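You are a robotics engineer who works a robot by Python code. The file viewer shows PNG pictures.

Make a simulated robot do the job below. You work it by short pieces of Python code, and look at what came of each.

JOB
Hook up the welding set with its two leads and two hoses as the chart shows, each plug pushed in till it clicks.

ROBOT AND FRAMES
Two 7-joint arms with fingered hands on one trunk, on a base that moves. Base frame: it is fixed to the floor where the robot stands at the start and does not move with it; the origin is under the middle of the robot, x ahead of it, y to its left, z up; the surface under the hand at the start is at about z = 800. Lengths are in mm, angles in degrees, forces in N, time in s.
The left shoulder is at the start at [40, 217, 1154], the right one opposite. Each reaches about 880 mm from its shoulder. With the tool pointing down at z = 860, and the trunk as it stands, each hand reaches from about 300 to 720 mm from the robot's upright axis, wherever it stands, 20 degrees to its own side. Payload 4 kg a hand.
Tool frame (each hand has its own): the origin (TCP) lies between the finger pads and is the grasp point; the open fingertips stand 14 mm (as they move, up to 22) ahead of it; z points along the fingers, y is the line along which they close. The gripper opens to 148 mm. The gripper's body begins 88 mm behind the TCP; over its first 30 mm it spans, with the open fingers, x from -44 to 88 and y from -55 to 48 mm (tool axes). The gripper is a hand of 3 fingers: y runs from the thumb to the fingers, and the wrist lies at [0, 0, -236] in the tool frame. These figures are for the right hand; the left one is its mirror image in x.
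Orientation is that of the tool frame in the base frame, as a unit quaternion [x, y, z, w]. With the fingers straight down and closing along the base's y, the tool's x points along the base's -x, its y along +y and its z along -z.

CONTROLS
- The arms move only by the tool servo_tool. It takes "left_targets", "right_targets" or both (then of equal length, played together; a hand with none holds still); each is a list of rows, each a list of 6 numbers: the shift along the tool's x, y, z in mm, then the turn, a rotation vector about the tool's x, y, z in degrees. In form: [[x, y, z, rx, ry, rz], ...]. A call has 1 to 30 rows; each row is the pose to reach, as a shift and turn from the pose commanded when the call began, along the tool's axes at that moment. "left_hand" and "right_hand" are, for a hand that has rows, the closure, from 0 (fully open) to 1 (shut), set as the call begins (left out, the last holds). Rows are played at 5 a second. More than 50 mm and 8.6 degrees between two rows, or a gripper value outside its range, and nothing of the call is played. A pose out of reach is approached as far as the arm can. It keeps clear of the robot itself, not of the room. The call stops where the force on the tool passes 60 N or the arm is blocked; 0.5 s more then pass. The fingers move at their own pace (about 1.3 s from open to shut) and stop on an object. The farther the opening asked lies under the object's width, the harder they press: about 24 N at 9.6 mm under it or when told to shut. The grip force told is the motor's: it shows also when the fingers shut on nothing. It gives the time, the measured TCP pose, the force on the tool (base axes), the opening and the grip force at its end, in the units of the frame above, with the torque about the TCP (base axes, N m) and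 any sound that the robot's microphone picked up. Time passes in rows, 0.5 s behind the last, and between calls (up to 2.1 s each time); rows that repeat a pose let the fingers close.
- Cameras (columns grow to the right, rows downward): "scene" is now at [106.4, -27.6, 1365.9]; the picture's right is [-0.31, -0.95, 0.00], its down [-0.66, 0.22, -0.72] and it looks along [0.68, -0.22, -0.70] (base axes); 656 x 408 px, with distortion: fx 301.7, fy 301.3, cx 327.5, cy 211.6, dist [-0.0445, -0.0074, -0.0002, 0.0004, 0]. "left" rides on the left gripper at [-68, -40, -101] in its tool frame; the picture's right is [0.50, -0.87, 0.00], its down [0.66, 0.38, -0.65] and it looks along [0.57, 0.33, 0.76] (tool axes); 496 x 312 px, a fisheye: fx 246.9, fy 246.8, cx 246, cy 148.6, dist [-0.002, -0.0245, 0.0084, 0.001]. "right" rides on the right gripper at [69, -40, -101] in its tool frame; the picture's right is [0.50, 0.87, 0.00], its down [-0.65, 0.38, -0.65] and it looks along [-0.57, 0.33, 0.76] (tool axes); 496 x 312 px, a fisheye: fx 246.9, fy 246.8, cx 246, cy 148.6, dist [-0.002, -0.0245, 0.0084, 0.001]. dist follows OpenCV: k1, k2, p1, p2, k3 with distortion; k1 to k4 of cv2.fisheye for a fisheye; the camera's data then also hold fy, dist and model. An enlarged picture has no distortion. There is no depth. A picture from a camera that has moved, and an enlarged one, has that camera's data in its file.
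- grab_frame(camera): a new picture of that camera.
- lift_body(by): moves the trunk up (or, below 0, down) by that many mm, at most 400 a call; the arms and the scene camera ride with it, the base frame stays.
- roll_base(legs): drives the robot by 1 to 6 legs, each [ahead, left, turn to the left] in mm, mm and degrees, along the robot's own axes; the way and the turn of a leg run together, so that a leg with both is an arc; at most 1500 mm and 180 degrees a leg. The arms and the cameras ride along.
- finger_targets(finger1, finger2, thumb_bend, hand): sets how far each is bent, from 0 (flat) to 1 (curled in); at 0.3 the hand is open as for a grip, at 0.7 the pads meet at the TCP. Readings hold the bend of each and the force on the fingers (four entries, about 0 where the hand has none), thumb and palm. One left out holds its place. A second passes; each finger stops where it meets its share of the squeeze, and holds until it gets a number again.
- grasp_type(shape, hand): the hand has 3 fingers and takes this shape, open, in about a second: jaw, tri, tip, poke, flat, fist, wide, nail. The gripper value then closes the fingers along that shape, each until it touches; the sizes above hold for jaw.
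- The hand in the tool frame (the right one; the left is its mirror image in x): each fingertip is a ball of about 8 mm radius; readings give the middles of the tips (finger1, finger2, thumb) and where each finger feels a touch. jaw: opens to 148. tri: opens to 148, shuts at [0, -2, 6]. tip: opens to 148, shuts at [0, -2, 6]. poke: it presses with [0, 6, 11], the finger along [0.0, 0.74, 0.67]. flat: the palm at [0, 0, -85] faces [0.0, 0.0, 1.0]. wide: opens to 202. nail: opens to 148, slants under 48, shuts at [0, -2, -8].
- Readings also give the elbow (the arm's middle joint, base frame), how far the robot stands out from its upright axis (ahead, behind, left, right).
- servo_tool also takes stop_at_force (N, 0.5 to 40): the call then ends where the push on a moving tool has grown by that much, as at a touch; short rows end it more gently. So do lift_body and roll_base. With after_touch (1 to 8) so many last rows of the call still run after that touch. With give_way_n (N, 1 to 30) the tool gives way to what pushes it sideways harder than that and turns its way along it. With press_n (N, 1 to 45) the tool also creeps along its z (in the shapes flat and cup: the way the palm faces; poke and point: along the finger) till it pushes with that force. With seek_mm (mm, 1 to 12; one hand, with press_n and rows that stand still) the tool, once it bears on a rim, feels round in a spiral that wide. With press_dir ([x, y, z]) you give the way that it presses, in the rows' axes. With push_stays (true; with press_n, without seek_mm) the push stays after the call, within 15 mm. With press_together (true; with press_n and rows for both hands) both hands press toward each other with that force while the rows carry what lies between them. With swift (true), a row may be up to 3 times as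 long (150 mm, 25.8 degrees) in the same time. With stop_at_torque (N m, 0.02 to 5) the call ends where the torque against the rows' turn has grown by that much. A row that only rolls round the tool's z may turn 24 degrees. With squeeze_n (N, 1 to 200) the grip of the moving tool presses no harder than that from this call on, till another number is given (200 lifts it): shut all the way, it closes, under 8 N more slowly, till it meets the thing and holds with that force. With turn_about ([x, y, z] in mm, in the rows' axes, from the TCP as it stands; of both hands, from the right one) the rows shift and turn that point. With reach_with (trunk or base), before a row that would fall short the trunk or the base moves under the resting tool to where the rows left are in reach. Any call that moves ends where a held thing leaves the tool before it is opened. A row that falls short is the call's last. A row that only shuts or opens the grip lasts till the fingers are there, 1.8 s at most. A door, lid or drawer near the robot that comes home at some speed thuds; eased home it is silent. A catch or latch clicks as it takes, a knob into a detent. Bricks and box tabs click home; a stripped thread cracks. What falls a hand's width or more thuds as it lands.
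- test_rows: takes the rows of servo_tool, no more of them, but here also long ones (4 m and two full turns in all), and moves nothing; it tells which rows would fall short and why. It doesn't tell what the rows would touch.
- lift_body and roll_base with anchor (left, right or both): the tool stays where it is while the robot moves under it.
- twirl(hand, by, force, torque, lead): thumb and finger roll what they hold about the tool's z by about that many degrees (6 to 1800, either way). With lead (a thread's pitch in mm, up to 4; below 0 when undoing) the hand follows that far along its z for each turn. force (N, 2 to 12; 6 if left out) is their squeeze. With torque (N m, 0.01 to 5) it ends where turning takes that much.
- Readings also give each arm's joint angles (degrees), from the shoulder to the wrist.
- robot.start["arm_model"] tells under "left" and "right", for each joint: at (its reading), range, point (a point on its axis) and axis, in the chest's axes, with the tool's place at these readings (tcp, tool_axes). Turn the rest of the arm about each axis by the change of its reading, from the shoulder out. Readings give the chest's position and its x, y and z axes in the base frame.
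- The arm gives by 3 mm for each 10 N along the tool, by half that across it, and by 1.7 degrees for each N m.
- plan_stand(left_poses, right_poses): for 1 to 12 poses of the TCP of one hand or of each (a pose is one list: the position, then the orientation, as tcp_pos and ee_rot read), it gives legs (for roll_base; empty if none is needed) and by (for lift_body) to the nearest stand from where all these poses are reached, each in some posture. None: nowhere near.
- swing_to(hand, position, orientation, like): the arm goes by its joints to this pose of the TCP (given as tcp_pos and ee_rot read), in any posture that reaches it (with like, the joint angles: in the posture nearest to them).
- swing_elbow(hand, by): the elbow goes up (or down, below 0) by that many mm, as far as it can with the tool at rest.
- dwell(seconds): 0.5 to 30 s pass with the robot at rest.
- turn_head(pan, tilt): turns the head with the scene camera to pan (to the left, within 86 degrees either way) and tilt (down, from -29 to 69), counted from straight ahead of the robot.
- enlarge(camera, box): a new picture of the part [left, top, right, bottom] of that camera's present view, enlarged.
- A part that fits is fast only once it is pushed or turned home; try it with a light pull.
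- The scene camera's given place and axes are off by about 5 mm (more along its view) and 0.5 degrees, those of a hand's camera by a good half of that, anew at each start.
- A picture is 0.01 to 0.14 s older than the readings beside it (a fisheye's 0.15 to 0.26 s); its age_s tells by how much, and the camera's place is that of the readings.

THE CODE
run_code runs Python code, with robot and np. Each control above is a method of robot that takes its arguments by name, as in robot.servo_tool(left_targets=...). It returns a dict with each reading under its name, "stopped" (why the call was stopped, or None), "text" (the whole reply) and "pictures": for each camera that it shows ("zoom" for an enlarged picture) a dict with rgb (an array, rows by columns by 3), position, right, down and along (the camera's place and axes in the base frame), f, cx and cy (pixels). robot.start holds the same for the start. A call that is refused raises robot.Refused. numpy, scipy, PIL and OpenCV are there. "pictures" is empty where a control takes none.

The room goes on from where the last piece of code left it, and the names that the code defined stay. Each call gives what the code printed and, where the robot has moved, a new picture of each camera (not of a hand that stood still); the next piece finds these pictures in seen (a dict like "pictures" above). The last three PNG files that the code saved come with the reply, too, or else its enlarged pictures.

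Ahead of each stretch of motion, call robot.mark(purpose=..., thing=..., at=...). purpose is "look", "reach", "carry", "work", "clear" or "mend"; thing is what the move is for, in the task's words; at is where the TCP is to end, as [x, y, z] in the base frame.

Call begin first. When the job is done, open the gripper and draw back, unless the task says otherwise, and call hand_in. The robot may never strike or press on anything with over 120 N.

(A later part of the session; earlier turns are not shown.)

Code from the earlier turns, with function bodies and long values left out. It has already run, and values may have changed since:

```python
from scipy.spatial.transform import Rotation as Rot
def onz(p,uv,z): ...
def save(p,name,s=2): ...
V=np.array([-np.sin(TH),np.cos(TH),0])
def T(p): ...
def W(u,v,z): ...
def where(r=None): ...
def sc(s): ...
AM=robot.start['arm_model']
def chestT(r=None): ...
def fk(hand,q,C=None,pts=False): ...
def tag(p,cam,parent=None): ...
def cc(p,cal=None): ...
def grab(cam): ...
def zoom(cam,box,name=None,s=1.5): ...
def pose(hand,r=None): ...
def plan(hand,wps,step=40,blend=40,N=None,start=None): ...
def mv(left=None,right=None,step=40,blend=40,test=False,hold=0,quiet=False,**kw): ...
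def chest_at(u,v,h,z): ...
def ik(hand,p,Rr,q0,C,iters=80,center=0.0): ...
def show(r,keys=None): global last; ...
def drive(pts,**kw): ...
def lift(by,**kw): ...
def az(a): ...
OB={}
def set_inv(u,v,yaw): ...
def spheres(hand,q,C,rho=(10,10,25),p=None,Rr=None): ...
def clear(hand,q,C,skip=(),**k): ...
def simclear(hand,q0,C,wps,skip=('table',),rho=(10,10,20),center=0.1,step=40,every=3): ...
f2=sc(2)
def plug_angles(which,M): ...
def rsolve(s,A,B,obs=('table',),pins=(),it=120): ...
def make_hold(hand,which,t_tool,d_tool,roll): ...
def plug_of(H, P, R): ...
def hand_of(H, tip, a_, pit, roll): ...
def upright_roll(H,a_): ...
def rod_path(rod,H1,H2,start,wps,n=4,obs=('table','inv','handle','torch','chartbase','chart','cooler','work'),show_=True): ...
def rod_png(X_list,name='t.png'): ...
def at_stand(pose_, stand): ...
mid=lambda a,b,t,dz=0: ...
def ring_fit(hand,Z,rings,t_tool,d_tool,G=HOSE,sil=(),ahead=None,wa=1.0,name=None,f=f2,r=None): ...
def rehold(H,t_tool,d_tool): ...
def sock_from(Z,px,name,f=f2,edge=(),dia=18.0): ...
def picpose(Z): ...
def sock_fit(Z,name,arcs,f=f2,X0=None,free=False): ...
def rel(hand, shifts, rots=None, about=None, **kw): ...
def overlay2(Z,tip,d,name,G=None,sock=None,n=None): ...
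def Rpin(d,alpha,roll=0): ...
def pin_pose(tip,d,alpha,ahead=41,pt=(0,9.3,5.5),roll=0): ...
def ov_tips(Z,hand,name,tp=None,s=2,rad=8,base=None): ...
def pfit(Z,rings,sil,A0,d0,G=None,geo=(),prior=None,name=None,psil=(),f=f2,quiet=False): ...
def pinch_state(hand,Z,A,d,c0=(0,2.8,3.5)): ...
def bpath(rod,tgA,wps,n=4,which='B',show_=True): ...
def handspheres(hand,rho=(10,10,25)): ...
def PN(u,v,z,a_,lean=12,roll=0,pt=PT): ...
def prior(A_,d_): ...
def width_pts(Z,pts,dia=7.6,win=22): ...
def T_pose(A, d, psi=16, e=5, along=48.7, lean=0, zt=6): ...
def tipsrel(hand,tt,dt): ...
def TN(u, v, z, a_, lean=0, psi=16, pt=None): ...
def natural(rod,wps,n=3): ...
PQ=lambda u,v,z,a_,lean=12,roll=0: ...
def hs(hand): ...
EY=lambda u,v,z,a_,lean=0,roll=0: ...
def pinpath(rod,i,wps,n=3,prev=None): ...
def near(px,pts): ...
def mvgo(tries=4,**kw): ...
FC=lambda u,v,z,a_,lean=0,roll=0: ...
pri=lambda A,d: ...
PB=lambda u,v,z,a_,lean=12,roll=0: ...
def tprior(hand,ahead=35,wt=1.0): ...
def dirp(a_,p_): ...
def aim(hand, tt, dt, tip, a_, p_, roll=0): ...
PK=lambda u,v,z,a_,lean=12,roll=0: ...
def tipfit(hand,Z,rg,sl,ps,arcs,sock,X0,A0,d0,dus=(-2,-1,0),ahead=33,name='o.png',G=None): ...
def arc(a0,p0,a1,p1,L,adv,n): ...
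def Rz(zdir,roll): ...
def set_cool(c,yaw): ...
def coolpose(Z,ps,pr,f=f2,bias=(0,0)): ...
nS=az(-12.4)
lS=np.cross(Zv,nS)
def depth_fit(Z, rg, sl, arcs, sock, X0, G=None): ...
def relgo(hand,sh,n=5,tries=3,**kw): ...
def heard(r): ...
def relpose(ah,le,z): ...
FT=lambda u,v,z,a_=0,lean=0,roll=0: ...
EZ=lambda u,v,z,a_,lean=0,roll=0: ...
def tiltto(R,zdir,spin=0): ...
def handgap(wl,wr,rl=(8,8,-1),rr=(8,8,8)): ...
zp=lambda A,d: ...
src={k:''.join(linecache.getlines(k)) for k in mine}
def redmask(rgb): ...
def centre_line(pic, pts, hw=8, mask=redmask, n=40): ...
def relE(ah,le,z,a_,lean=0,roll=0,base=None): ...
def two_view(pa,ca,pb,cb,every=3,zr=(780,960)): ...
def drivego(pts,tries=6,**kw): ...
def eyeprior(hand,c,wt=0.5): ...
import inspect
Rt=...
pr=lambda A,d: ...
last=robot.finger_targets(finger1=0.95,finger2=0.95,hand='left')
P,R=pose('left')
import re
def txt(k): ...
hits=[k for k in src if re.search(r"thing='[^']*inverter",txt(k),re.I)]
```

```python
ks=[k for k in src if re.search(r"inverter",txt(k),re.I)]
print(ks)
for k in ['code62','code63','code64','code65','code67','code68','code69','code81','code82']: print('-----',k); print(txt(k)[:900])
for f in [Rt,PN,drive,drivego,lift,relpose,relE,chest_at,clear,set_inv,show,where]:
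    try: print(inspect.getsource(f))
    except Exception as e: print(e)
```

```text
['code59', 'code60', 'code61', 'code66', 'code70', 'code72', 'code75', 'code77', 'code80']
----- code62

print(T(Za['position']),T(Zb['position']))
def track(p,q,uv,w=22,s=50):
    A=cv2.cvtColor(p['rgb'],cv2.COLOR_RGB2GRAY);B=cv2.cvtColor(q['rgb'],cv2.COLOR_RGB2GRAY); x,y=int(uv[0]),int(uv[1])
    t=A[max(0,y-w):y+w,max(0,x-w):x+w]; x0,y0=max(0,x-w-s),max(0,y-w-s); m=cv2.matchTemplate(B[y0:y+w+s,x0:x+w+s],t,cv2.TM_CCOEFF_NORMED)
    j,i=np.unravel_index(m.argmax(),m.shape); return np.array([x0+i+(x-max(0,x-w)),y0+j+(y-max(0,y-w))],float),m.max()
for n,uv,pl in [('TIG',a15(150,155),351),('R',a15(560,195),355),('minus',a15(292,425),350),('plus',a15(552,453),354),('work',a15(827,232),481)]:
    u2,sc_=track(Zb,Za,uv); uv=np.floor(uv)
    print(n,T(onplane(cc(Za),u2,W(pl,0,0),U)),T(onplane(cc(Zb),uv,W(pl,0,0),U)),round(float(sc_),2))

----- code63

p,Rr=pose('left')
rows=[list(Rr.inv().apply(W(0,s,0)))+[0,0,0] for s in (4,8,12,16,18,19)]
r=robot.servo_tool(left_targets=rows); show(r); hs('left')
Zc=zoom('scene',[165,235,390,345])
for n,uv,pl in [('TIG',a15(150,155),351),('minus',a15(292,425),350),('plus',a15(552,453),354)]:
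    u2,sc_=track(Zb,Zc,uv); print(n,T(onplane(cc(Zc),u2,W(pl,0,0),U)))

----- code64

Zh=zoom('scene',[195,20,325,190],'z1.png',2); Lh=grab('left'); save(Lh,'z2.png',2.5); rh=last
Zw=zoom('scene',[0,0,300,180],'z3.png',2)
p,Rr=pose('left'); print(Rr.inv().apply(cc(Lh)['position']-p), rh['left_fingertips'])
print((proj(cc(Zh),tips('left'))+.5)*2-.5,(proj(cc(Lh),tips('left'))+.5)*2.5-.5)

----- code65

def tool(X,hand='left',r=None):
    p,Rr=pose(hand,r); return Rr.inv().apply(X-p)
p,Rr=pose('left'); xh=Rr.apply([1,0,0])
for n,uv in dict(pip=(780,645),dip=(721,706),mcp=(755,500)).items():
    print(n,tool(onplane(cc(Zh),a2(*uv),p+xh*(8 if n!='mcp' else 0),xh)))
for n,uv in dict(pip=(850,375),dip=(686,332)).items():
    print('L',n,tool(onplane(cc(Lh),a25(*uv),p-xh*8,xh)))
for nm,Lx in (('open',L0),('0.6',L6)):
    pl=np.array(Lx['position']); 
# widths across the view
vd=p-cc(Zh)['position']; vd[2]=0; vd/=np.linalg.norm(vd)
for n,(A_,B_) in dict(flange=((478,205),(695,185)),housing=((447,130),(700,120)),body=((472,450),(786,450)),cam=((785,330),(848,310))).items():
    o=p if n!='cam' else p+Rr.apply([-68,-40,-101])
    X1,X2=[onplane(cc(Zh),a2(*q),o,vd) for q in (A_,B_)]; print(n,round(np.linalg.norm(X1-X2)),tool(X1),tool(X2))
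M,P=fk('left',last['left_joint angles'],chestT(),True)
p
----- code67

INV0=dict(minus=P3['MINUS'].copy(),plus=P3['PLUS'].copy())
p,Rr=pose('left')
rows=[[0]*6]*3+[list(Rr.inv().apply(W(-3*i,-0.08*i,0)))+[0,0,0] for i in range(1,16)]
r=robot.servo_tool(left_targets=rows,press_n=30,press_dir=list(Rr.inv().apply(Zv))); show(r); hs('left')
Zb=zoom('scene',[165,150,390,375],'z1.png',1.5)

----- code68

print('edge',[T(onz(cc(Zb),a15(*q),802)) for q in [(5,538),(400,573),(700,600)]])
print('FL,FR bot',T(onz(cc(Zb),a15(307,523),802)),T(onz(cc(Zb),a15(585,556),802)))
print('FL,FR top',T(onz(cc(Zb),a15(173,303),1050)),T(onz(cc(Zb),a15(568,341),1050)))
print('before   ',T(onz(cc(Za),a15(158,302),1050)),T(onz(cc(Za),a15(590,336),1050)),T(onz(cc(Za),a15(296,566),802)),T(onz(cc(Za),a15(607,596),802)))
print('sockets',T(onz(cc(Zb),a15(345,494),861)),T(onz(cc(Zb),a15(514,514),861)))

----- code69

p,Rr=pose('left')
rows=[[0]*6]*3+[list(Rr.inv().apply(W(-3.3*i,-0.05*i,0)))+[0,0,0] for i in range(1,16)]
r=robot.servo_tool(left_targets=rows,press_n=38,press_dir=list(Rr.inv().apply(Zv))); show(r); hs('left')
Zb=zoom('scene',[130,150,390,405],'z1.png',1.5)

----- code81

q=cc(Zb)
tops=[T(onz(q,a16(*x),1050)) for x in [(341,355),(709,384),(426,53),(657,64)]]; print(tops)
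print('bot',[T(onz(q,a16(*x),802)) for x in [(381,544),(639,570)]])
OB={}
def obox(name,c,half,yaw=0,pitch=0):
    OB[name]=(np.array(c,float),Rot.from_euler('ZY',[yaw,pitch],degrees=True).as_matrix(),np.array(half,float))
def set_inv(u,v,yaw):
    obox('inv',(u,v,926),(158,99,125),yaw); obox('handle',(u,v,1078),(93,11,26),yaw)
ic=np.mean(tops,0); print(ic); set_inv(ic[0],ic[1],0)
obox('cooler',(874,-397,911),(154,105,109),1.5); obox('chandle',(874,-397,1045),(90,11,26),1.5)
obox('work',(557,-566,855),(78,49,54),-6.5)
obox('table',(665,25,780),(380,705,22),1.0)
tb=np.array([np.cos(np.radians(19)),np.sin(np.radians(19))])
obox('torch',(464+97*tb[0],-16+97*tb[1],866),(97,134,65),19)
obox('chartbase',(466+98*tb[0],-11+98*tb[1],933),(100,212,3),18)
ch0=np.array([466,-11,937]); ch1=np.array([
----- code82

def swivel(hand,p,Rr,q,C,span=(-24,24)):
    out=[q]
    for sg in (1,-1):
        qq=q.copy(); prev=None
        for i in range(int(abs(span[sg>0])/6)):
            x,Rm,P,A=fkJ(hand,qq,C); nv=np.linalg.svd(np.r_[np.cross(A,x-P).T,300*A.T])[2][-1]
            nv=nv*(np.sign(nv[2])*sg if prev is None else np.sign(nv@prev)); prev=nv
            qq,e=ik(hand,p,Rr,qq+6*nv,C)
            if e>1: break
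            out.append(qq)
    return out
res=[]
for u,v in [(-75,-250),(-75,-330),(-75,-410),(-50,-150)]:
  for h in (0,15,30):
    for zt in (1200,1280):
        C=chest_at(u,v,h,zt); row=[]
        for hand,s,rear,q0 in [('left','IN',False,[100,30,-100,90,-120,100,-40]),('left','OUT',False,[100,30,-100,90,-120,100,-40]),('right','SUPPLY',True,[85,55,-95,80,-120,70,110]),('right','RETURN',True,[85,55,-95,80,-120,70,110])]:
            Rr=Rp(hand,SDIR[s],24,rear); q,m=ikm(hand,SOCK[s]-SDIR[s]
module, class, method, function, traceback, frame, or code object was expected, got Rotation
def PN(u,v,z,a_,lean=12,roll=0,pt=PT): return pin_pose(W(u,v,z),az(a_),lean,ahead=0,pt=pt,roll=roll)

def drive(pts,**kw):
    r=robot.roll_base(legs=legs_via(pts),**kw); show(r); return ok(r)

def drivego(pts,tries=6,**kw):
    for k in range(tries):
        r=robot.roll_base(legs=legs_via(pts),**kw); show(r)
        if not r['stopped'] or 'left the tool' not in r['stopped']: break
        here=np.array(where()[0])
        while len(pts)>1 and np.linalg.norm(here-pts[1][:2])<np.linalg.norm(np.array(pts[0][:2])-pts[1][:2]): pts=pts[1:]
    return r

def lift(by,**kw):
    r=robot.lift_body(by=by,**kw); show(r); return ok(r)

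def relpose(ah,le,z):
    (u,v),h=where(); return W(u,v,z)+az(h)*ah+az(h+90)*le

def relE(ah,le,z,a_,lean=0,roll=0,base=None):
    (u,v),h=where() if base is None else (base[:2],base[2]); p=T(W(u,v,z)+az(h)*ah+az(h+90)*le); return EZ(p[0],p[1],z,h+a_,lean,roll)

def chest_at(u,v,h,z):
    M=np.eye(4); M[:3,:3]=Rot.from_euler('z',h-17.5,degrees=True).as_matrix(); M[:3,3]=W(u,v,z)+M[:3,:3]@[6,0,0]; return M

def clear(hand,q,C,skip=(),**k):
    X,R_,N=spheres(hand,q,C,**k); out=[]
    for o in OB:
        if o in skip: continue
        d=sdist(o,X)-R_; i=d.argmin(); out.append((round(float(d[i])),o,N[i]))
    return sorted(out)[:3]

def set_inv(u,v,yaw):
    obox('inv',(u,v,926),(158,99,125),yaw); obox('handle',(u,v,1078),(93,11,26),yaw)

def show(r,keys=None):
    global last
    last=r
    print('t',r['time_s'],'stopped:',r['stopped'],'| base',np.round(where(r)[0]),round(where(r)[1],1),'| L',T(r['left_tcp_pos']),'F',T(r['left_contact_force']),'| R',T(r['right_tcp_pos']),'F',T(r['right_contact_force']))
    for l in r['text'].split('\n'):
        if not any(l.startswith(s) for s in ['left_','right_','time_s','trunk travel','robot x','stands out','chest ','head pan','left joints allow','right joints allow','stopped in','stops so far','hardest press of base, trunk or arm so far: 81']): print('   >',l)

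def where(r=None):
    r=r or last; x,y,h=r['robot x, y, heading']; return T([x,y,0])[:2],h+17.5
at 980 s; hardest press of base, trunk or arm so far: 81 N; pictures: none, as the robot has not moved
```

```python
print(list(OB)); print(last['trunk travel left (down, up)'],T(last['chest position']))
wpx=[EZ(652,-376,895,-14,14),EZ(648,-335,935,-15,9),EZ(644,-300,960,-16,6),EZ(636,-284,1005,-16,11),EZ(598,-268,1050,-17,17),EZ(528,-240,1056,-16,20)]
q=simclear('left',last['left_joint angles'],chestT(last),wpx,every=2,step=25)
zc=T(last['chest position'])[2]
for (u,v,h) in [(-84,-361,-50),(-130,-361,-49),(-180,-365,-46),(-225,-372,-40),(-230,-380,-30),(-225,-387,-15),(-215,-393,0)]:
    C=chest_at(u,v,h,zc); print((u,v,h),T(fk('left',q,C)[:3,3]).round(),clear('left',q,C,skip=('table',))[:2],clear('right',last['right_joint angles'],C)[:1])
```

```text
['inv', 'handle', 'cooler', 'chandle', 'work', 'table', 'torch', 'chartbase', 'chart']
[-403.0, 103.0] [ -80.3 -362.  1231.4]
0 tcp [ 652. -376.  876.] err 0 q [ 66.  73. -82.  88.  91. -77.  78.] mg 56 elb [ 451. -128. 1179.] [(12, 'inv', 'cam'), (35, 'cooler', 'finger')]
2 tcp [ 647. -349.  914.] err 0 q [ 70.  76. -81.  87. 102. -86.  74.] mg 57 elb [ 447. -112. 1196.] [(15, 'inv', 'cam'), (41, 'cooler', 'finger')]
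4 tcp [ 642. -314.  945.] err 0 q [ 73.  80. -80.  88. 110. -93.  71.] mg 54 elb [ 438.  -89. 1210.] [(15, 'inv', 'cam'), (50, 'cooler', 'finger')]
6 tcp [ 634. -289.  983.] err 0 q [ 76.  86. -78.  93. 112. -98.  72.] mg 51 elb [ 423.  -60. 1223.] [(21, 'inv', 'cam'), (59, 'chart', 'body')]
8 tcp [ 612. -274. 1022.] err 0 q [  79.   92.  -76.  104.  112. -100.   77.] mg 40 elb [ 400.  -27. 1235.] [(30, 'inv', 'finger'), (48, 'chart', 'finger')]
10 tcp [ 574. -259. 1044.] err 0 q [  80.   99.  -74.  116.  111. -100.   82.] mg 28 elb [ 372.    6. 1244.] [(30, 'chart', 'finger'), (30, 'inv', 'finger')]
12 tcp [ 535. -243. 1048.] err 0 q [ 80. 105. -74. 126. 110. -99.  86.] mg 18 elb [ 343.   32. 1250.] [(22, 'inv', 'finger'), (45, 'chart', 'finger')]
13 tcp [ 526. -240. 1049.] err 0 q [ 81. 107. -75. 128. 110. -99.  87.] mg 16 elb [ 336.   38. 1251.] [(26, 'inv', 'finger'), (50, 'chart', 'finger')]
worst (12, 'inv', 'cam', 0)
(-84, -361, -50) [ 527. -243. 1051.] [(24, 'inv', 'finger'), (53, 'chart', 'finger')] [(313, 'inv', 'cam')]
(-130, -361, -49) [ 479. -233. 1051.] [(33, 'inv', 'finger'), (84, 'chart', 'finger')] [(343, 'inv', 'cam')]
(-180, -365, -46) [ 422. -205. 1051.] [(56, 'inv', 'finger'), (112, 'handle', 'cam')] [(370, 'inv', 'cam')]
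(-225, -372, -40) [ 356. -150. 1051.] [(103, 'inv', 'cam'), (157, 'handle', 'cam')] [(377, 'inv', 'cam')]
(-230, -380, -30) [ 304.  -60. 1051.] [(164, 'inv', 'cam'), (182, 'chart', 'finger')] [(327, 'inv', 'cam')]
(-225, -387, -15) [ 208.   60. 1051.] [(231, 'chart', 'finger'), (232, 'torch', 'finger')] [(230, 'inv', 'finger')]
(-215, -393, 0) [  88.  151. 1051.] [(313, 'chart', 'finger'), (314, 'chartbase', 'finger')] [(120, 'inv', 'finger')]
at 980 s; hardest press of base, trunk or arm so far: 81 N; pictures: none, as the robot has not moved
```

```python
robot.mark(purpose='clear',thing='red hose plug in COOLER RETURN',at=[float(x) for x in wpx[-1][0]])
last=robot.finger_targets(finger1=0.62,finger2=0.62,thumb_bend=0.9,hand='left'); show(last); hs('left')
r=mv(left=wpx[:3],step=25,blend=20,squeeze_n=40,stop_at_force=None) if False else mv(left=wpx[:3],step=25,blend=20,squeeze_n=40)
pl=grab('left'); save(pl,'l.png',2.5); PLa=pl
```

```text
t 981.9 stopped: None | base [ -84. -361.] -50.2 | L [ 651.2 -378.9  862.1] F [-0.3 -0.2 -0.4] | R [ -54.7 -779.2  995.8] F [-0.1  0.3  0.1]
   left bend [0.62, 0.62, 0.91] ff [0.0, 0.0, 0.1, 0.1, 0.0] tips [[-20.2, 11.7, 5.9], [19.5, 10.3, 6.0], [-0.1, 21.9, -24.8]] touch None force [-0.3 -0.2 -0.4] tq [ -6.5 -12.5 -20. ]
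t 983.9 stopped: None | base [ -84. -361.] -50.2 | L [ 641.4 -301.5  953.8] F [-0.1  0.7 -0.6] | R [ -54.6 -779.2  995.8] F [0.2 0.2 0.4]
left at [ 641.4 -301.5  953.8] err [ 0.7 -2.4  0.2] deg 0.3 elbow [ 431.9  -81.9 1215. ] q [73.4, 81.8, -78.2, 87.0, 113.0, -96.4, 68.6]
at 984 s; hardest press of base, trunk or arm so far: 81 N; pictures: scene, left, l.png
```

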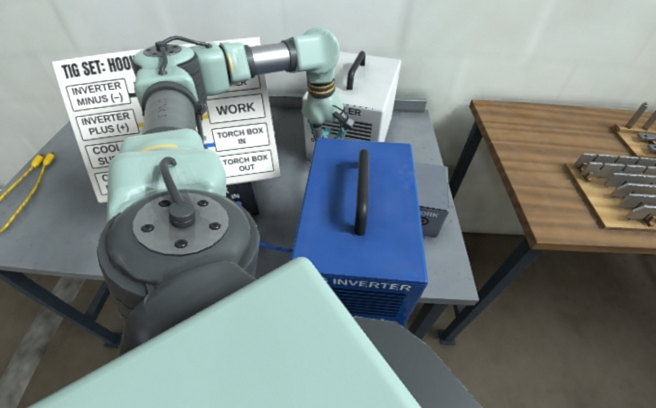

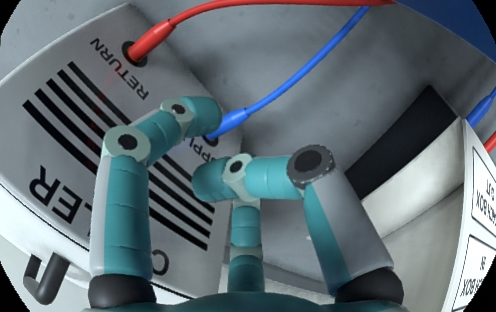

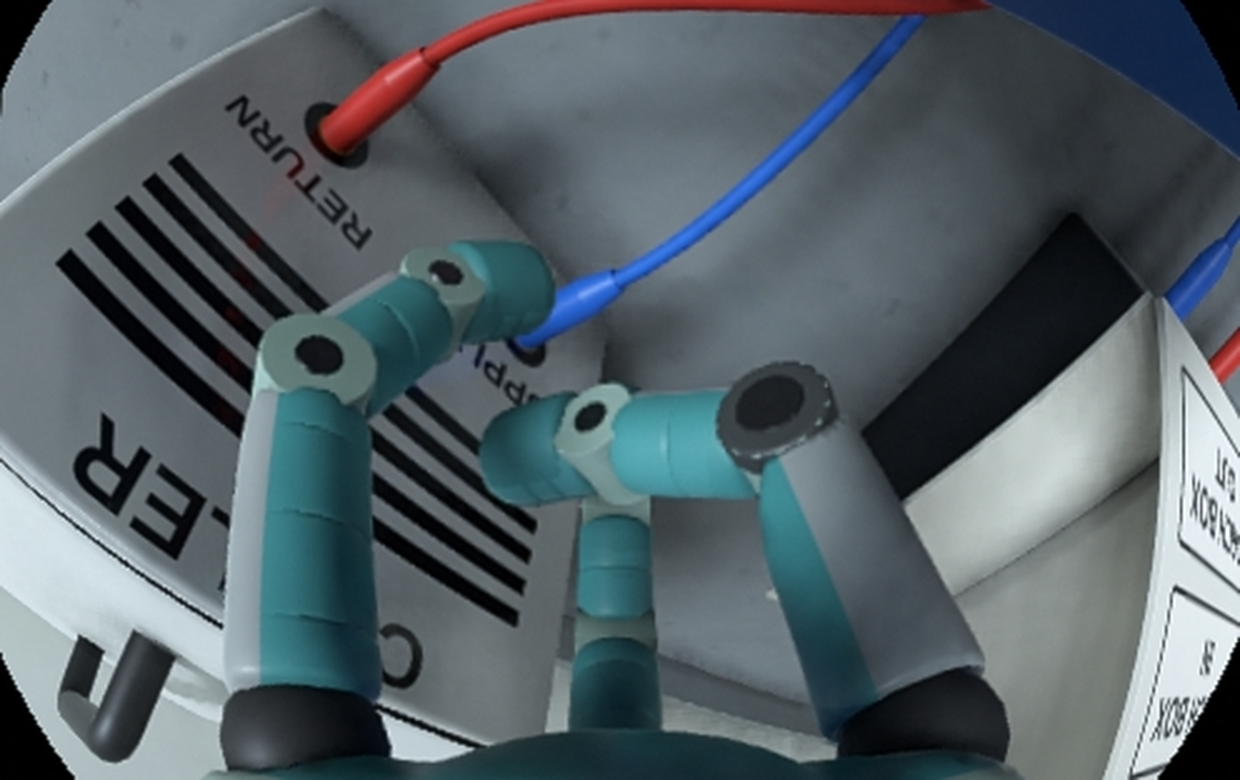

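```python
r=mv(left=wpx[3:],step=30,blend=20)
PLb=grab('left'); save(PLb,'l.png',2.5)
```

```text
t 986.1 stopped: None | base [ -84. -361.] -50.2 | L [ 525.7 -238.  1048.5] F [-0.2  0.2  0. ] | R [ -54.7 -779.2  995.7] F [0.1 0.8 0.2]
left at [ 525.7 -238.  1048.5] err [-0.7  1.5 -0.5] deg 0.5 elbow [ 329.6   36.2 1251.4] q [81.1, 107.2, -75.2, 127.6, 109.8, -98.6, 85.5]
at 986 s; hardest press of base, trunk or arm so far: 81 N; pictures: scene, left, l.png
```

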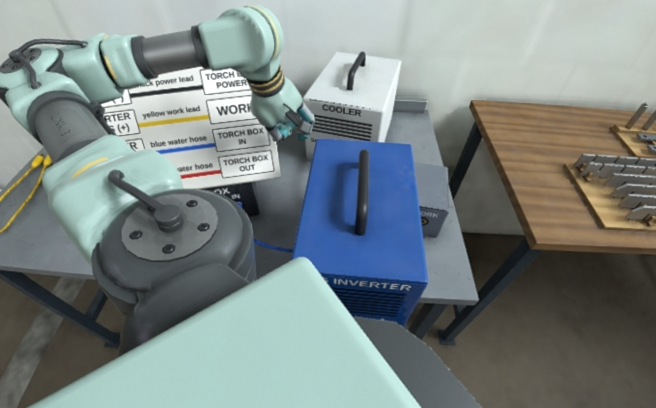

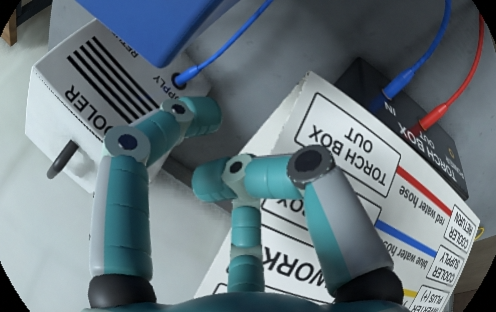

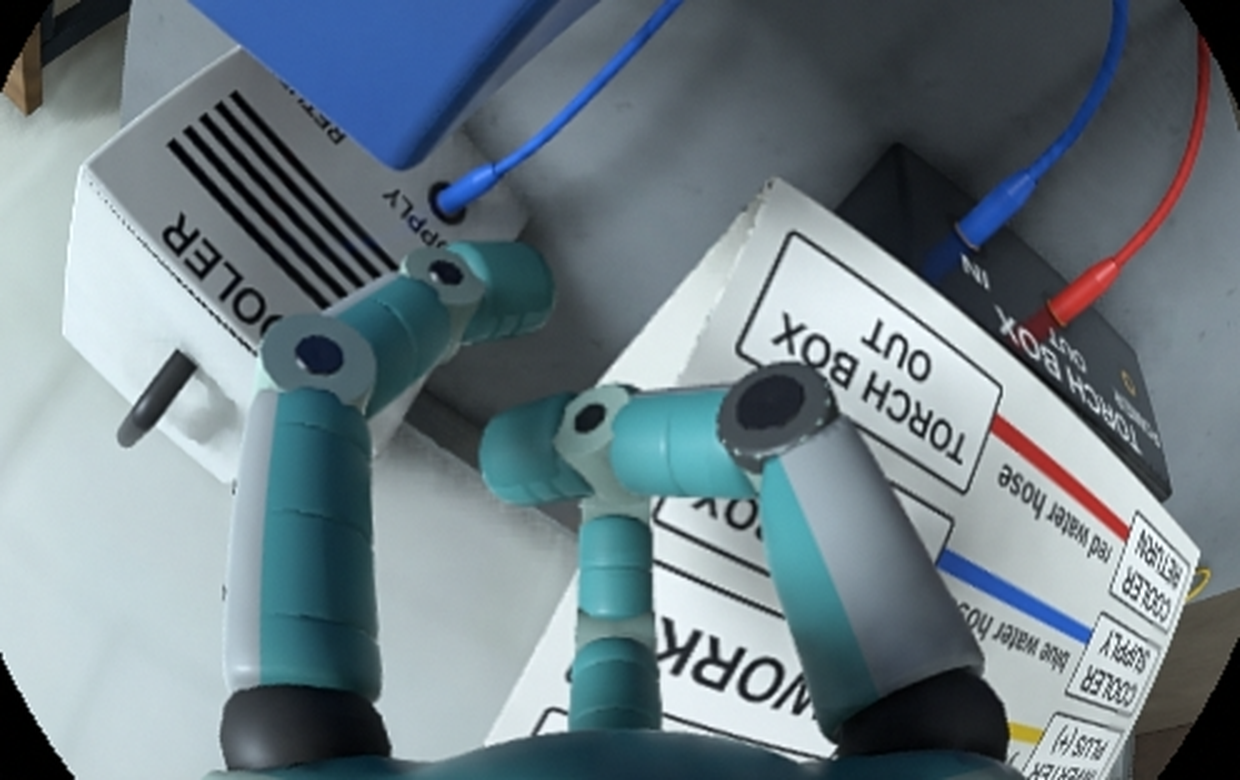

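```python
f25=sc(2.5)
pa=[f25(*p) for p in [(622,278),(660,256),(700,230),(750,191),(800,147),(850,95),(890,48),(915,18)]]
pb=[f25(*p) for p in [(497,170),(540,139),(580,103),(620,62),(655,25),(676,2)]]
from scipy.interpolate import interp1d
def dens(p,n=80):
    p=np.array(p); s=np.r_[0,np.cumsum(np.linalg.norm(np.diff(p,axis=0),axis=1))]; return interp1d(s,p,axis=0,kind='cubic' if len(p)>3 else 'linear')(np.linspace(0,s[-1],n))
two_view(PLa,dens(pa),PLb,dens(pb,200),8)
print('inv back-left top',T(onz(cc(PLb),f25(400,165),1050)))
```

```text
inv back-left top [ 526.8 -295.5 1050. ]
at 986 s; hardest press of base, trunk or arm so far: 81 N; pictures: none, as the robot has not moved
```

```python
print(two_view(PLa,dens(pa),PLb,dens(pb,200),8).round())
for z in (805,830,860): print(z,[T(onz(cc(PLb),p,z))[:2].round().tolist() for p in pb])
print(T(cc(PLa)['position']),T(cc(PLb)['position']))
```

```text
[[ 683. -274.  858.]
 [ 668. -271.  858.]
 [ 652. -270.  857.]
 [ 638. -268.  855.]
 [ 624. -268.  853.]
 [ 609. -268.  851.]
 [ 595. -268.  848.]
 [ 581. -268.  844.]
 [ 567. -269.  838.]
 [ 552. -271.  832.]]
805 [[735.0, -274.0], [689.0, -267.0], [648.0, -265.0], [608.0, -266.0], [575.0, -268.0], [556.0, -270.0]]
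830 [[712.0, -274.0], [670.0, -268.0], [631.0, -266.0], [595.0, -268.0], [564.0, -269.0], [547.0, -271.0]]
860 [[685.0, -275.0], [647.0, -269.0], [612.0, -268.0], [579.0, -269.0], [552.0, -271.0], [536.0, -272.0]]
[ 573.  -353.2 1049.4] [ 437.4 -282.9 1131.7]
at 986 s; hardest press of base, trunk or arm so far: 81 N; pictures: none, as the robot has not moved
```

```python
robot.mark(purpose='reach',thing='inverter (push it back to its place)',at=[float(x) for x in W(200,-335,905)])
r=drivego([(-200,-368,-43),(-225,-393,0)])
last=robot.turn_head(pan=0,tilt=48); show(last)
ps=grab('scene'); save(ps,'s.png',2)
```

```text
t 989.9 stopped: None | base [-230. -393.] -0.9 | L [  81.3  149.2 1050.2] F [ 0.9 -0.1  0.1] | R [ 107.9 -644.4  996.2] F [-1.1 -0.5 -0.1]
t 991.6 stopped: None | base [-230. -393.] -0.9 | L [  81.4  149.3 1050.2] F [-0.2  0.9 -0.5] | R [ 108.  -644.4  996.1] F [ 0.2 -0.2 -0.7]
at 992 s; hardest press of base, trunk or arm so far: 81 N; pictures: scene, right, left, s.png
```

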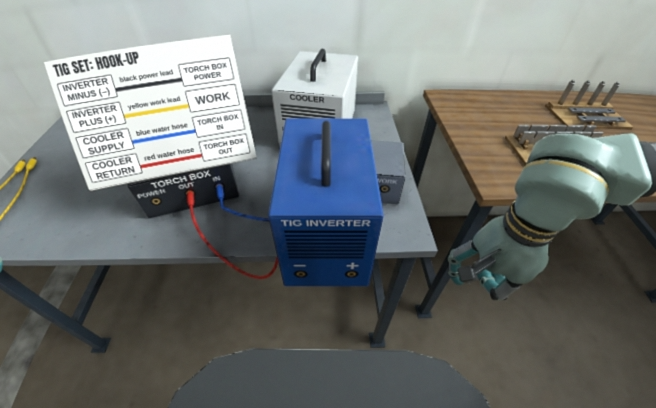

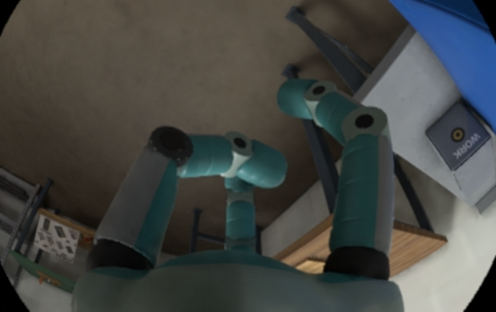

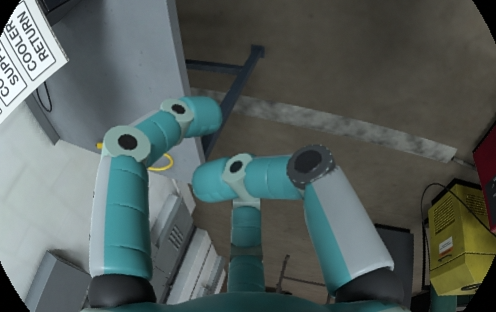

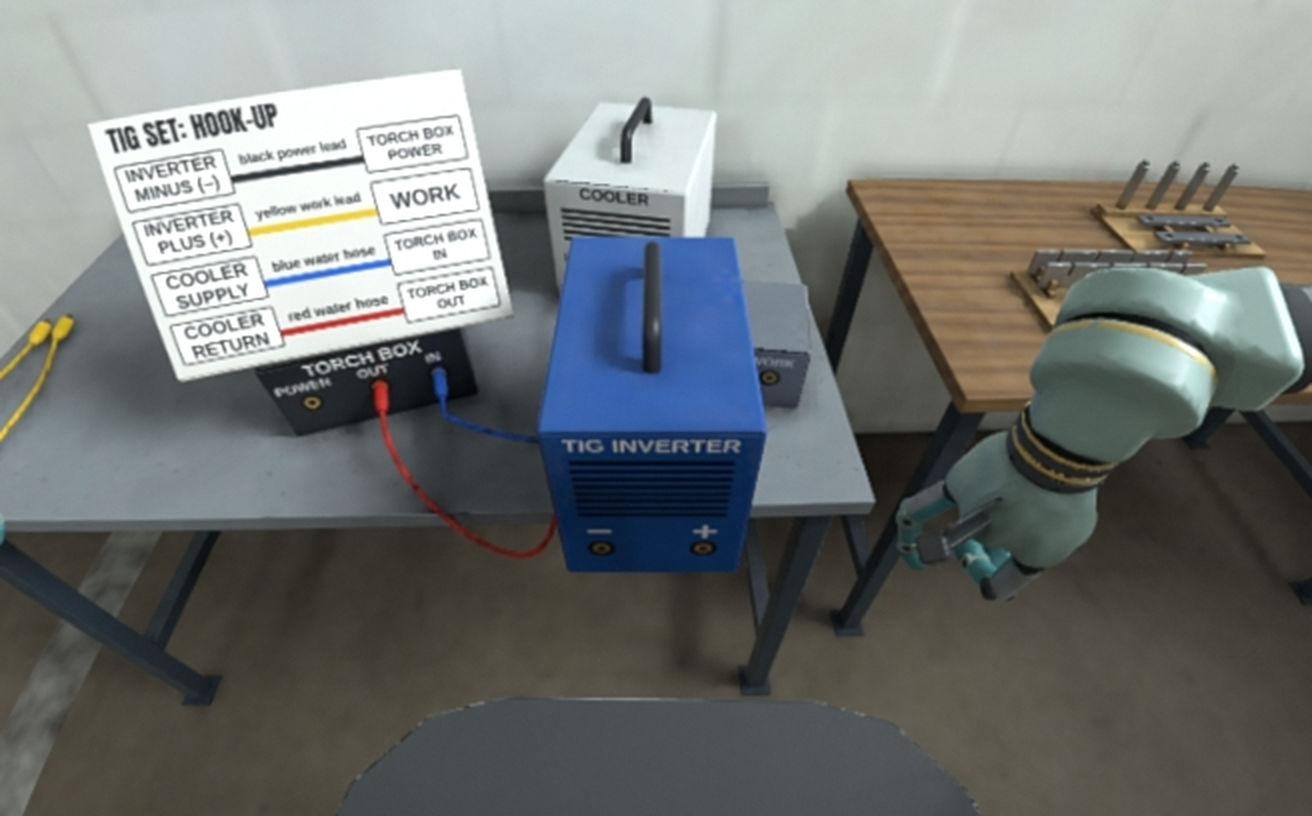

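```python
Zi=zoom('scene',[250,105,420,300],'z.png',2); print(Zi['rgb'].shape, T(cc(Zi)['position']))
st=robot.start['pictures']['scene']; save(st,'st.png',2)
```

```text
(412, 656, 3) [-125.1 -394.8 1437.8]
at 992 s; hardest press of base, trunk or arm so far: 81 N; pictures: z.png, st.png
```

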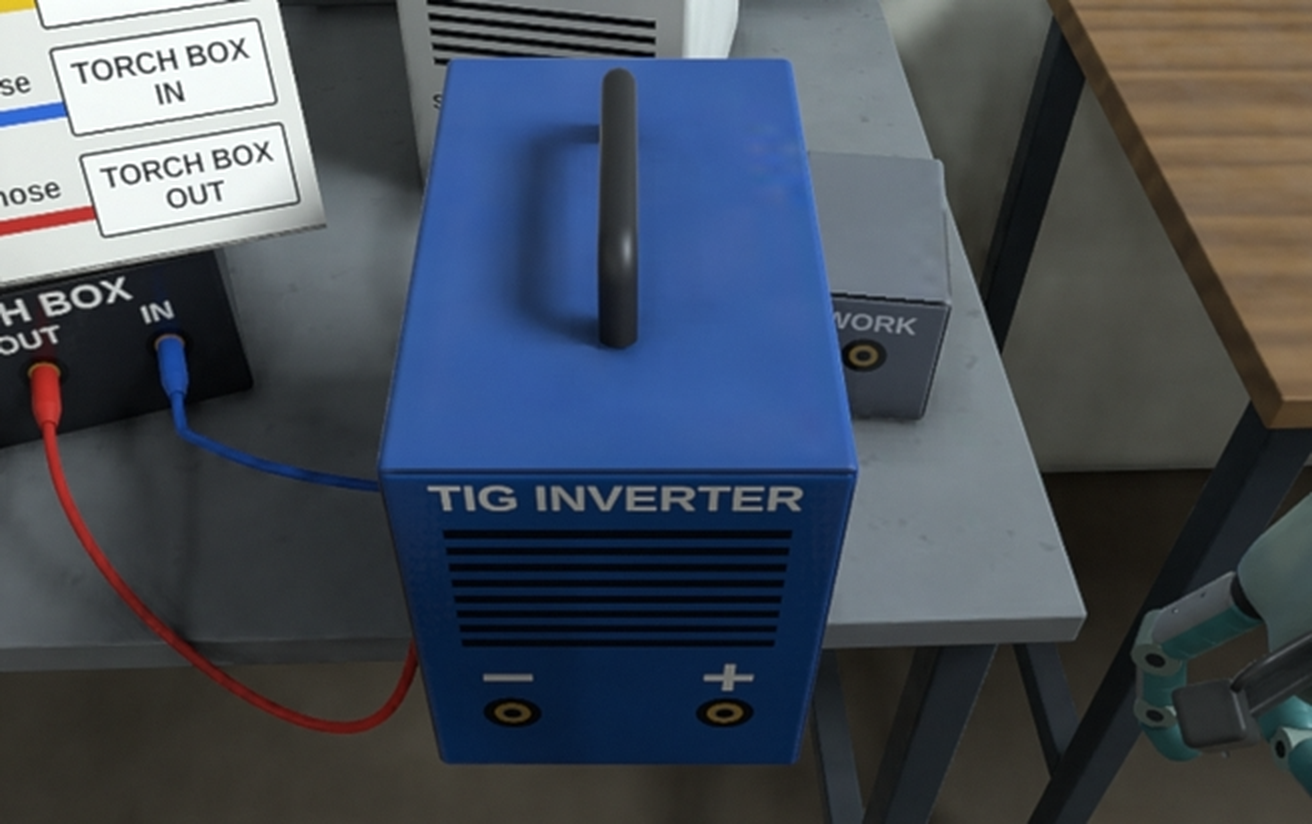

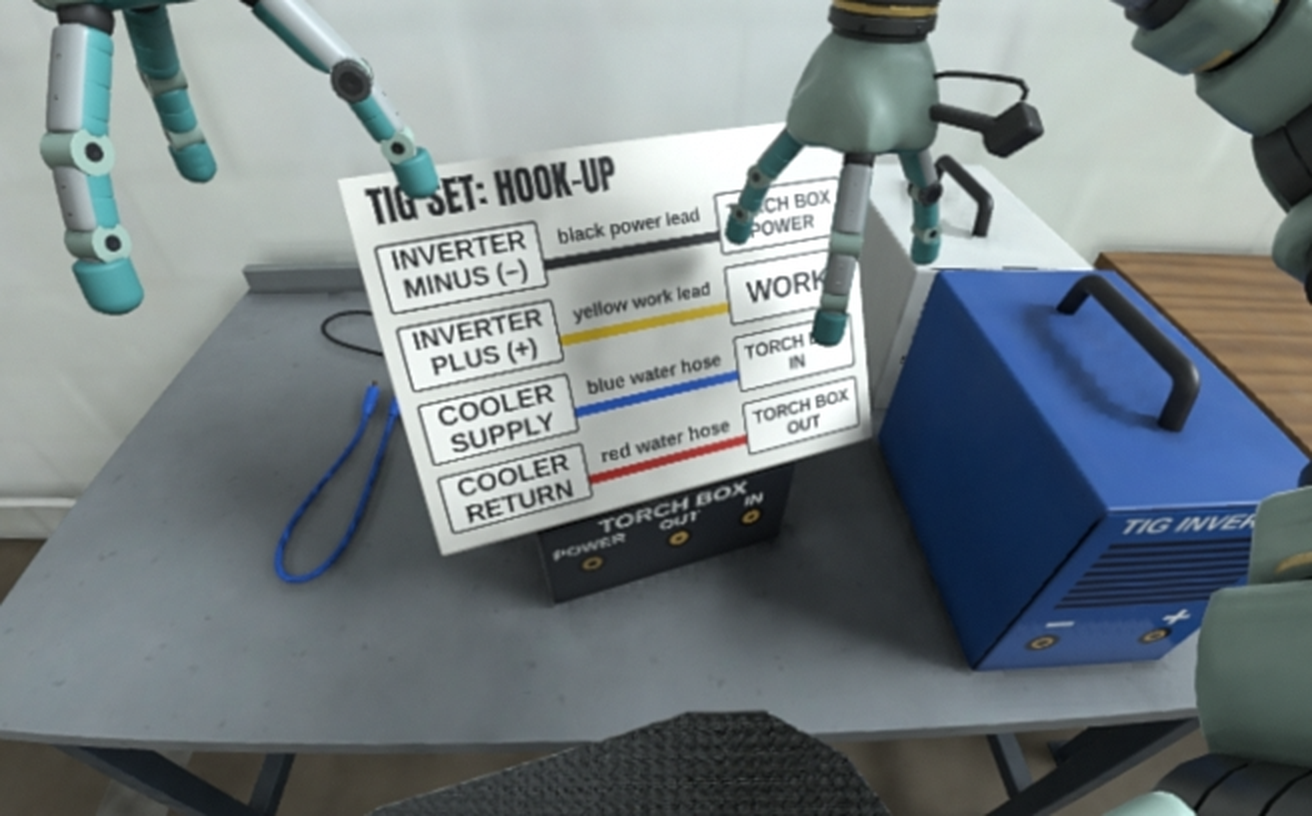

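```python
q=cc(Zi)
tops=np.array([T(onz(q,f2(*x),1050)) for x in [(378,470),(859,472),(447,58),(791,58)]]); print(tops.round(1),tops.mean(0))
print('bot',[T(onz(q,f2(*x),801.5)) for x in [(440,765),(798,766)]])
print('sock',[T(onz(q,f2(*x),861)) for x in [(513,713),(725,713),(863,355),(171,344),(44,373)]],'work corner',T(onz(q,f2(923,421),801.5)))
print('edge',[T(onz(q,f2(*x),801.5)) for x in [(0,647),(400,634),(840,621),(1087,616)]])
q0=cc(tag(dict(st),'scene',None)) if False else None
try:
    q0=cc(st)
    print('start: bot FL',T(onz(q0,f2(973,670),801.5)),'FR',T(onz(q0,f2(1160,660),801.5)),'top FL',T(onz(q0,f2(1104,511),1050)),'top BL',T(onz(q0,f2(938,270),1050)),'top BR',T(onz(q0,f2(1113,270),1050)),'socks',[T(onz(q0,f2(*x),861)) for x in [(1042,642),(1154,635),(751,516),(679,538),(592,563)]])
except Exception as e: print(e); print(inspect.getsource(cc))
```

```text
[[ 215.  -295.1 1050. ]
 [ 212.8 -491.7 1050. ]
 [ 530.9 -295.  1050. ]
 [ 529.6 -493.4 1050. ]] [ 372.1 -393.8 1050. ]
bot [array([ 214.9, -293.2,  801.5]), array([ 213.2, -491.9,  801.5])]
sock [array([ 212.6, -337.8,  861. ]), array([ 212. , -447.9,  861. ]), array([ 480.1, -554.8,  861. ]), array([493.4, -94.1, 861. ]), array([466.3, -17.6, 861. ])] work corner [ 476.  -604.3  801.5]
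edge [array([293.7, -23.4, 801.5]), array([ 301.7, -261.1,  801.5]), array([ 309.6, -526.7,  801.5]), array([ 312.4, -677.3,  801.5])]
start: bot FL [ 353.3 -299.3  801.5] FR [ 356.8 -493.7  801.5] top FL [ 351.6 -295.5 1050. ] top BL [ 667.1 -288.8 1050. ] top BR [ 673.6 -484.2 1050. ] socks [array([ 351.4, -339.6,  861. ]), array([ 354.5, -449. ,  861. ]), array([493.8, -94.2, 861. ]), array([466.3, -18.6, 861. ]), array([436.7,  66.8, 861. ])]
at 992 s; hardest press of base, trunk or arm so far: 81 N; pictures: none, as the robot has not moved
```

```python
set_inv(372,-393.8,0)
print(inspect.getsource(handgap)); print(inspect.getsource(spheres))
FL=lambda u,dv=0,z=925:PN(u,-393.8+58+dv,z,-26,62,0,pt=(0,0,0)); FR=lambda u,dv=0,z=925:PN(u,-393.8-58+dv,z,26,62,0,pt=(0,0,0))
wl=[PN(130,-120,990,0,42,0,pt=(0,0,0)),FL(150,25,935),FL(180)]; wr=[PN(120,-540,960,30,42,0,pt=(0,0,0)),FR(150,-15,932),FR(180)]
C=chestT(last)
ql=simclear('left',last['left_joint angles'],C,wl+[FL(305)],every=4); qr=simclear('right',last['right_joint angles'],C,wr+[FR(305)],every=3)
print(handgap(ql,qr,C))
```

```text
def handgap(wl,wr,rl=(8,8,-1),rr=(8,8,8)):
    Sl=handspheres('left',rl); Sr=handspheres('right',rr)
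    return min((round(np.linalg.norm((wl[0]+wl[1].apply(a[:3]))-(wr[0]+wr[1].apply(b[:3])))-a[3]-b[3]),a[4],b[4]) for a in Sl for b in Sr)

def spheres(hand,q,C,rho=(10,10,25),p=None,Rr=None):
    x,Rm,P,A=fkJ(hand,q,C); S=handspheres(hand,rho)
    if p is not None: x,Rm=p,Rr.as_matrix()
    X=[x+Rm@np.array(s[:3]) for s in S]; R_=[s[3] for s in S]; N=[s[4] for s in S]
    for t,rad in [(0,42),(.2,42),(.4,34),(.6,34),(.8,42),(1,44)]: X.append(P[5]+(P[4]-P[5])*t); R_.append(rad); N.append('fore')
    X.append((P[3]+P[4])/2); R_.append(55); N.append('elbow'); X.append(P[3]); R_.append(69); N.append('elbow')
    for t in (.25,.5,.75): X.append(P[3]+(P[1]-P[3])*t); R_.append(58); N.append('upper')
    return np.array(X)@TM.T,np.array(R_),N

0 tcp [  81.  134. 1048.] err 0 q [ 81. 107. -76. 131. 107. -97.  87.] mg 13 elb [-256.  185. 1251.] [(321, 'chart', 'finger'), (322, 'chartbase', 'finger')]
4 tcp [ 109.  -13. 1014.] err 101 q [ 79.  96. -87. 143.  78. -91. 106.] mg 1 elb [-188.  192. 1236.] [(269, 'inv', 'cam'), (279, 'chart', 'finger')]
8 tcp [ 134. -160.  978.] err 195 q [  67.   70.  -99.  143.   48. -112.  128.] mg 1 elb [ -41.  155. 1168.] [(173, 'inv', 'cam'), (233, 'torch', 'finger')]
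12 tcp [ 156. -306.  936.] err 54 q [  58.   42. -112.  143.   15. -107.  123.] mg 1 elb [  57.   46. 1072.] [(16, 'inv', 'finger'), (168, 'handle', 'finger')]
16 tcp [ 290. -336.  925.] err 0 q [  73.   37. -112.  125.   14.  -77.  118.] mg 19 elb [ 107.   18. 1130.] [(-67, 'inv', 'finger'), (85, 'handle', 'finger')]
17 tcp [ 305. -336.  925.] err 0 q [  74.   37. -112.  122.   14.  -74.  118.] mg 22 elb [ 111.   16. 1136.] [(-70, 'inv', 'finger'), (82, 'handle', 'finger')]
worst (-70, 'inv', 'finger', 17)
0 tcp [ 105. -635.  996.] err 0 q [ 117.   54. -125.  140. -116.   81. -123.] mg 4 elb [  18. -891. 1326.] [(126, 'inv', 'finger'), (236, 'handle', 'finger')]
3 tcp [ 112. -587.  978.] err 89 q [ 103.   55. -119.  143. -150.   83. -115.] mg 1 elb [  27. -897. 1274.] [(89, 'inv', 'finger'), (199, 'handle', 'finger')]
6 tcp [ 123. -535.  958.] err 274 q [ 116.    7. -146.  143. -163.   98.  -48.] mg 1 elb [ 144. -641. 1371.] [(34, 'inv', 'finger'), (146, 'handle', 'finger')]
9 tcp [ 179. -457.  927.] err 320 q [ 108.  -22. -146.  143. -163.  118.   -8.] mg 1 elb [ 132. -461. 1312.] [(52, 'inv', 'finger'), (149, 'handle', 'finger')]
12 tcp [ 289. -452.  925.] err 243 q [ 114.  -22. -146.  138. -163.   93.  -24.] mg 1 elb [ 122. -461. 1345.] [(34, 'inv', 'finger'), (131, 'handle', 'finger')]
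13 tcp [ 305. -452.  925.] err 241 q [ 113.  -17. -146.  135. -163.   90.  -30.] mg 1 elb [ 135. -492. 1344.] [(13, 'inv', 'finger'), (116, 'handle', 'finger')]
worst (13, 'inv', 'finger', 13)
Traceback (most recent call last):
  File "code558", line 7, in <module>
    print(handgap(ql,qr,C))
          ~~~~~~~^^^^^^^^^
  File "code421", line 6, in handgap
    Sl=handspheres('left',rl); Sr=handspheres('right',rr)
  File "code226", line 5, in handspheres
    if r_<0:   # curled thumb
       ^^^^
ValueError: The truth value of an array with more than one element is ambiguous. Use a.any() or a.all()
at 992 s; hardest press of base, trunk or arm so far: 81 N; pictures: none, as the robot has not moved
```

```python
import io,contextlib
def quietsim(hand,q0,C,wps,rho=(10,10,-1),step=40,skip=('table',)):
    M=fk(hand,q0,C); X,RR=plan(hand,wps,start=(M[:3,3],Rot.from_matrix(M[:3,:3])),step=step); q=np.array(q0,float); rg=np.array(AM[hand]['range']); em=0; mg=999; worst=(999,)
    for i in range(len(X)):
        q,e=ik(hand,X[i],RR[i],q,C,center=0.1); em=max(em,e); mg=min(mg,np.minimum(q-rg[:,0],rg[:,1]-q).min()) if i>0 else mg
        worst=min(worst,clear(hand,q,C,skip=skip,rho=rho)[0]+(i,))
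    return q,round(em),round(mg),worst
zc=T(last['chest position'])[2]
for ub in (-230,-300,-370):
  for lean in (35,48,60):
    C=chest_at(ub,-393,0,zc); out=[]
    for hand,sg in (('left',1),('right',-1)):
        F_=lambda u,dv=0,z=925:PN(u,-393.8+sg*(58+dv),z,-sg*26,lean,0,pt=(0,0,0))
        w=[PN(150,-393+sg*230,975,0 if sg>0 else 25,25,0,pt=(0,0,0)),F_(175,15,932),F_(190),F_(305)]
        q,em,mg,worst=quietsim(hand,last[hand+'_joint angles'],C,w,skip=('table','inv')); out.append((em,mg,q.round().tolist()))
    print(ub,lean,out)
```

```text
-230 35 [(57, 1, [67.0, 32.0, -82.0, 115.0, 67.0, -88.0, 84.0]), (68, 1, [95.0, 28.0, -120.0, 115.0, -155.0, 61.0, -112.0])]
-230 48 [(67, 1, [67.0, 36.0, -92.0, 121.0, 43.0, -77.0, 93.0]), (204, 1, [91.0, 30.0, -123.0, 123.0, -163.0, 68.0, -99.0])]
-230 60 [(88, 1, [67.0, 38.0, -101.0, 122.0, 19.0, -73.0, 106.0]), (302, 1, [111.0, -6.0, -146.0, 134.0, -163.0, 88.0, -42.0])]
-300 35 [(0, 3, [67.0, 28.0, -78.0, 99.0, 69.0, -81.0, 69.0]), (0, 2, [91.0, 26.0, -115.0, 99.0, -142.0, 54.0, -127.0])]
-300 48 [(0, 3, [64.0, 33.0, -83.0, 106.0, 48.0, -68.0, 76.0]), (162, 1, [81.0, 32.0, -107.0, 106.0, -163.0, 58.0, -118.0])]
-300 60 [(0, 3, [61.0, 35.0, -88.0, 108.0, 24.0, -60.0, 88.0]), (276, 1, [104.0, 13.0, -146.0, 118.0, -163.0, 70.0, -59.0])]
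-370 35 [(0, 10, [69.0, 22.0, -75.0, 80.0, 72.0, -73.0, 53.0]), (0, 12, [90.0, 21.0, -114.0, 80.0, -126.0, 46.0, -142.0])]
-370 48 [(0, 10, [65.0, 27.0, -79.0, 88.0, 52.0, -59.0, 61.0]), (70, 1, [81.0, 27.0, -105.0, 88.0, -155.0, 46.0, -126.0])]
-370 60 [(0, 10, [62.0, 30.0, -82.0, 92.0, 29.0, -48.0, 73.0]), (238, 1, [56.0, 30.0, -73.0, 93.0, -163.0, 50.0, -141.0])]
at 992 s; hardest press of base, trunk or arm so far: 81 N; pictures: none, as the robot has not moved
```

```python
C=chest_at(-335,-393,0,zc)
F_=lambda sg,u,dv=0,z=915,lean=40:PN(u,-393.8+sg*(56+dv),z,-sg*27,lean,0,pt=(0,0,0))
WW={}
for hand,sg in (('left',1),('right',-1)):
    w=([PN(90,-100,1000,10,28,0,pt=(0,0,0))] if sg>0 else [])+[F_(sg,120,60,945,35),F_(sg,160,0)]; WW[hand]=w
    print(hand,quietsim(hand,last[hand+'_joint angles'],C,w),quietsim(hand,last[hand+'_joint angles'],C,w+[F_(sg,305)],skip=('table','inv')))
print(handgap(F_(1,160),F_(-1,160),(3,3,3),(3,3,3)))
```

```text
left (array([ 59.5,  34.4, -81.4, 124.7,  56.6, -91.2,  89.3]), 0, 2, (32, 'inv', 'finger', 15)) (array([ 65.9,  27.2, -78.6,  92.3,  62.2, -69.7,  62. ]), 0, 2, (57, 'handle', 'finger', 18))
right (array([  91. ,   29.5, -121.5,  125.4, -163. ,   70.3, -104.8]), 61, 1, (55, 'inv', 'finger', 8)) (array([  90.1,   24.6, -117.3,   92.4, -145. ,   44.9, -122.5]), 41, 1, (57, 'handle', 'finger', 11))
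(34, 'finger', 'finger')
at 992 s; hardest press of base, trunk or arm so far: 81 N; pictures: none, as the robot has not moved
```

```python
def FK_(sg,u,dv=0,z=900,tilt=25,a_=60):
    R0=Rpin(az(-sg*a_),0); return (W(u,-393.8+sg*(58+dv),z),Rot.from_rotvec(-V*np.radians(tilt))*R0)
print(T(FK_(1,0)[1].apply([0,0,1000])))
for ub in (-230,-280,-335):
  for tilt in (15,25):
    C=chest_at(ub,-393,0,zc); out=[]
    for hand,sg in (('left',1),('right',-1)):
        w=([PN(110,-100,1000,-10,18,0,pt=(0,0,0))] if sg>0 else [])+[FK_(sg,135,60,935,tilt,50),FK_(sg,160,0,900,tilt)]; WW[hand]=w
        q,em,mg,worst=quietsim(hand,last[hand+'_joint angles'],C,w); q2,em2,mg2,_=quietsim(hand,q,C,[FK_(sg,290,0,900,tilt)],skip=('table','inv'))
        out.append((em,mg,worst[:3],q.round().astype(int).tolist(),em2,mg2))
    print(ub,tilt,out)
print(handgap(FK_(1,160),FK_(-1,160),(3,3,3),(3,3,3)))
```

```text
[ 422.6   -0.  -906.3]
-230 15 [(51, 1, (10, 'inv', 'finger'), [71, 23, -92, 128, 97, -119, 84], 0, 26), (0, 3, (10, 'inv', 'finger'), [99, 15, -124, 128, -141, 79, -142], 0, 7)]
-230 25 [(69, 1, (19, 'inv', 'finger'), [71, 22, -97, 133, 89, -126, 94], 0, 20), (26, 1, (19, 'inv', 'finger'), [97, 12, -127, 134, -158, 90, -133], 0, 12)]
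-280 15 [(0, 4, (10, 'inv', 'finger'), [71, 24, -89, 118, 95, -114, 71], 0, 37), (0, 7, (10, 'inv', 'finger'), [99, 16, -124, 119, -134, 74, -151], 11, 1)]
-280 25 [(0, 2, (19, 'inv', 'finger'), [70, 23, -93, 125, 85, -119, 80], 0, 29), (0, 4, (19, 'inv', 'finger'), [99, 14, -127, 125, -152, 81, -139], 0, 13)]
-335 15 [(0, 10, (10, 'inv', 'finger'), [71, 23, -86, 107, 94, -110, 58], 0, 36), (0, 9, (10, 'inv', 'finger'), [100, 16, -125, 107, -126, 67, -160], 95, 1)]
-335 25 [(0, 10, (19, 'inv', 'finger'), [70, 23, -89, 114, 82, -111, 66], 0, 40), (0, 7, (19, 'inv', 'finger'), [99, 15, -126, 114, -145, 73, -147], 0, 2)]
(22, 'finger', 'finger')
at 992 s; hardest press of base, trunk or arm so far: 81 N; pictures: none, as the robot has not moved
```

```python
robot.mark(purpose='reach',thing='inverter (push it back to its place)',at=[float(x) for x in FK_(1,160,0,895,25,56)[0]])
drivego([(-295,-393,0)])
for hand,sg in (('left',1),('right',-1)):
    WW[hand]=([PN(100,-90,1000,-5,16,0,pt=(0,0,0))] if sg>0 else [])+[FK_(sg,135,60,930,22,48),FK_(sg,160,0,895,25,56)]
mv(left=WW['left'],right=WW['right'],test=True);
```

```text
t 993.4 stopped: None | base [-291. -394.] 0.3 | L [  11.9  156.5 1048. ] F [-0.5  0.4 -0.7] | R [  51.7 -637.6  995.3] F [-0.6  0.  -0.3]
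16 rows; every row is in reach
left fingertips at the last pose, as now bent (base frame): [[38.0, -387.0, 886.0], [73.0, -373.0, 900.0], [47.0, -386.0, 920.0]]
right fingertips at the last pose, as now bent (base frame): [[13.0, -450.0, 884.0], [44.0, -492.0, 903.0], [19.0, -466.0, 919.0]]
at 993 s; hardest press of base, trunk or arm so far: 81 N; pictures: scene, right, left
```

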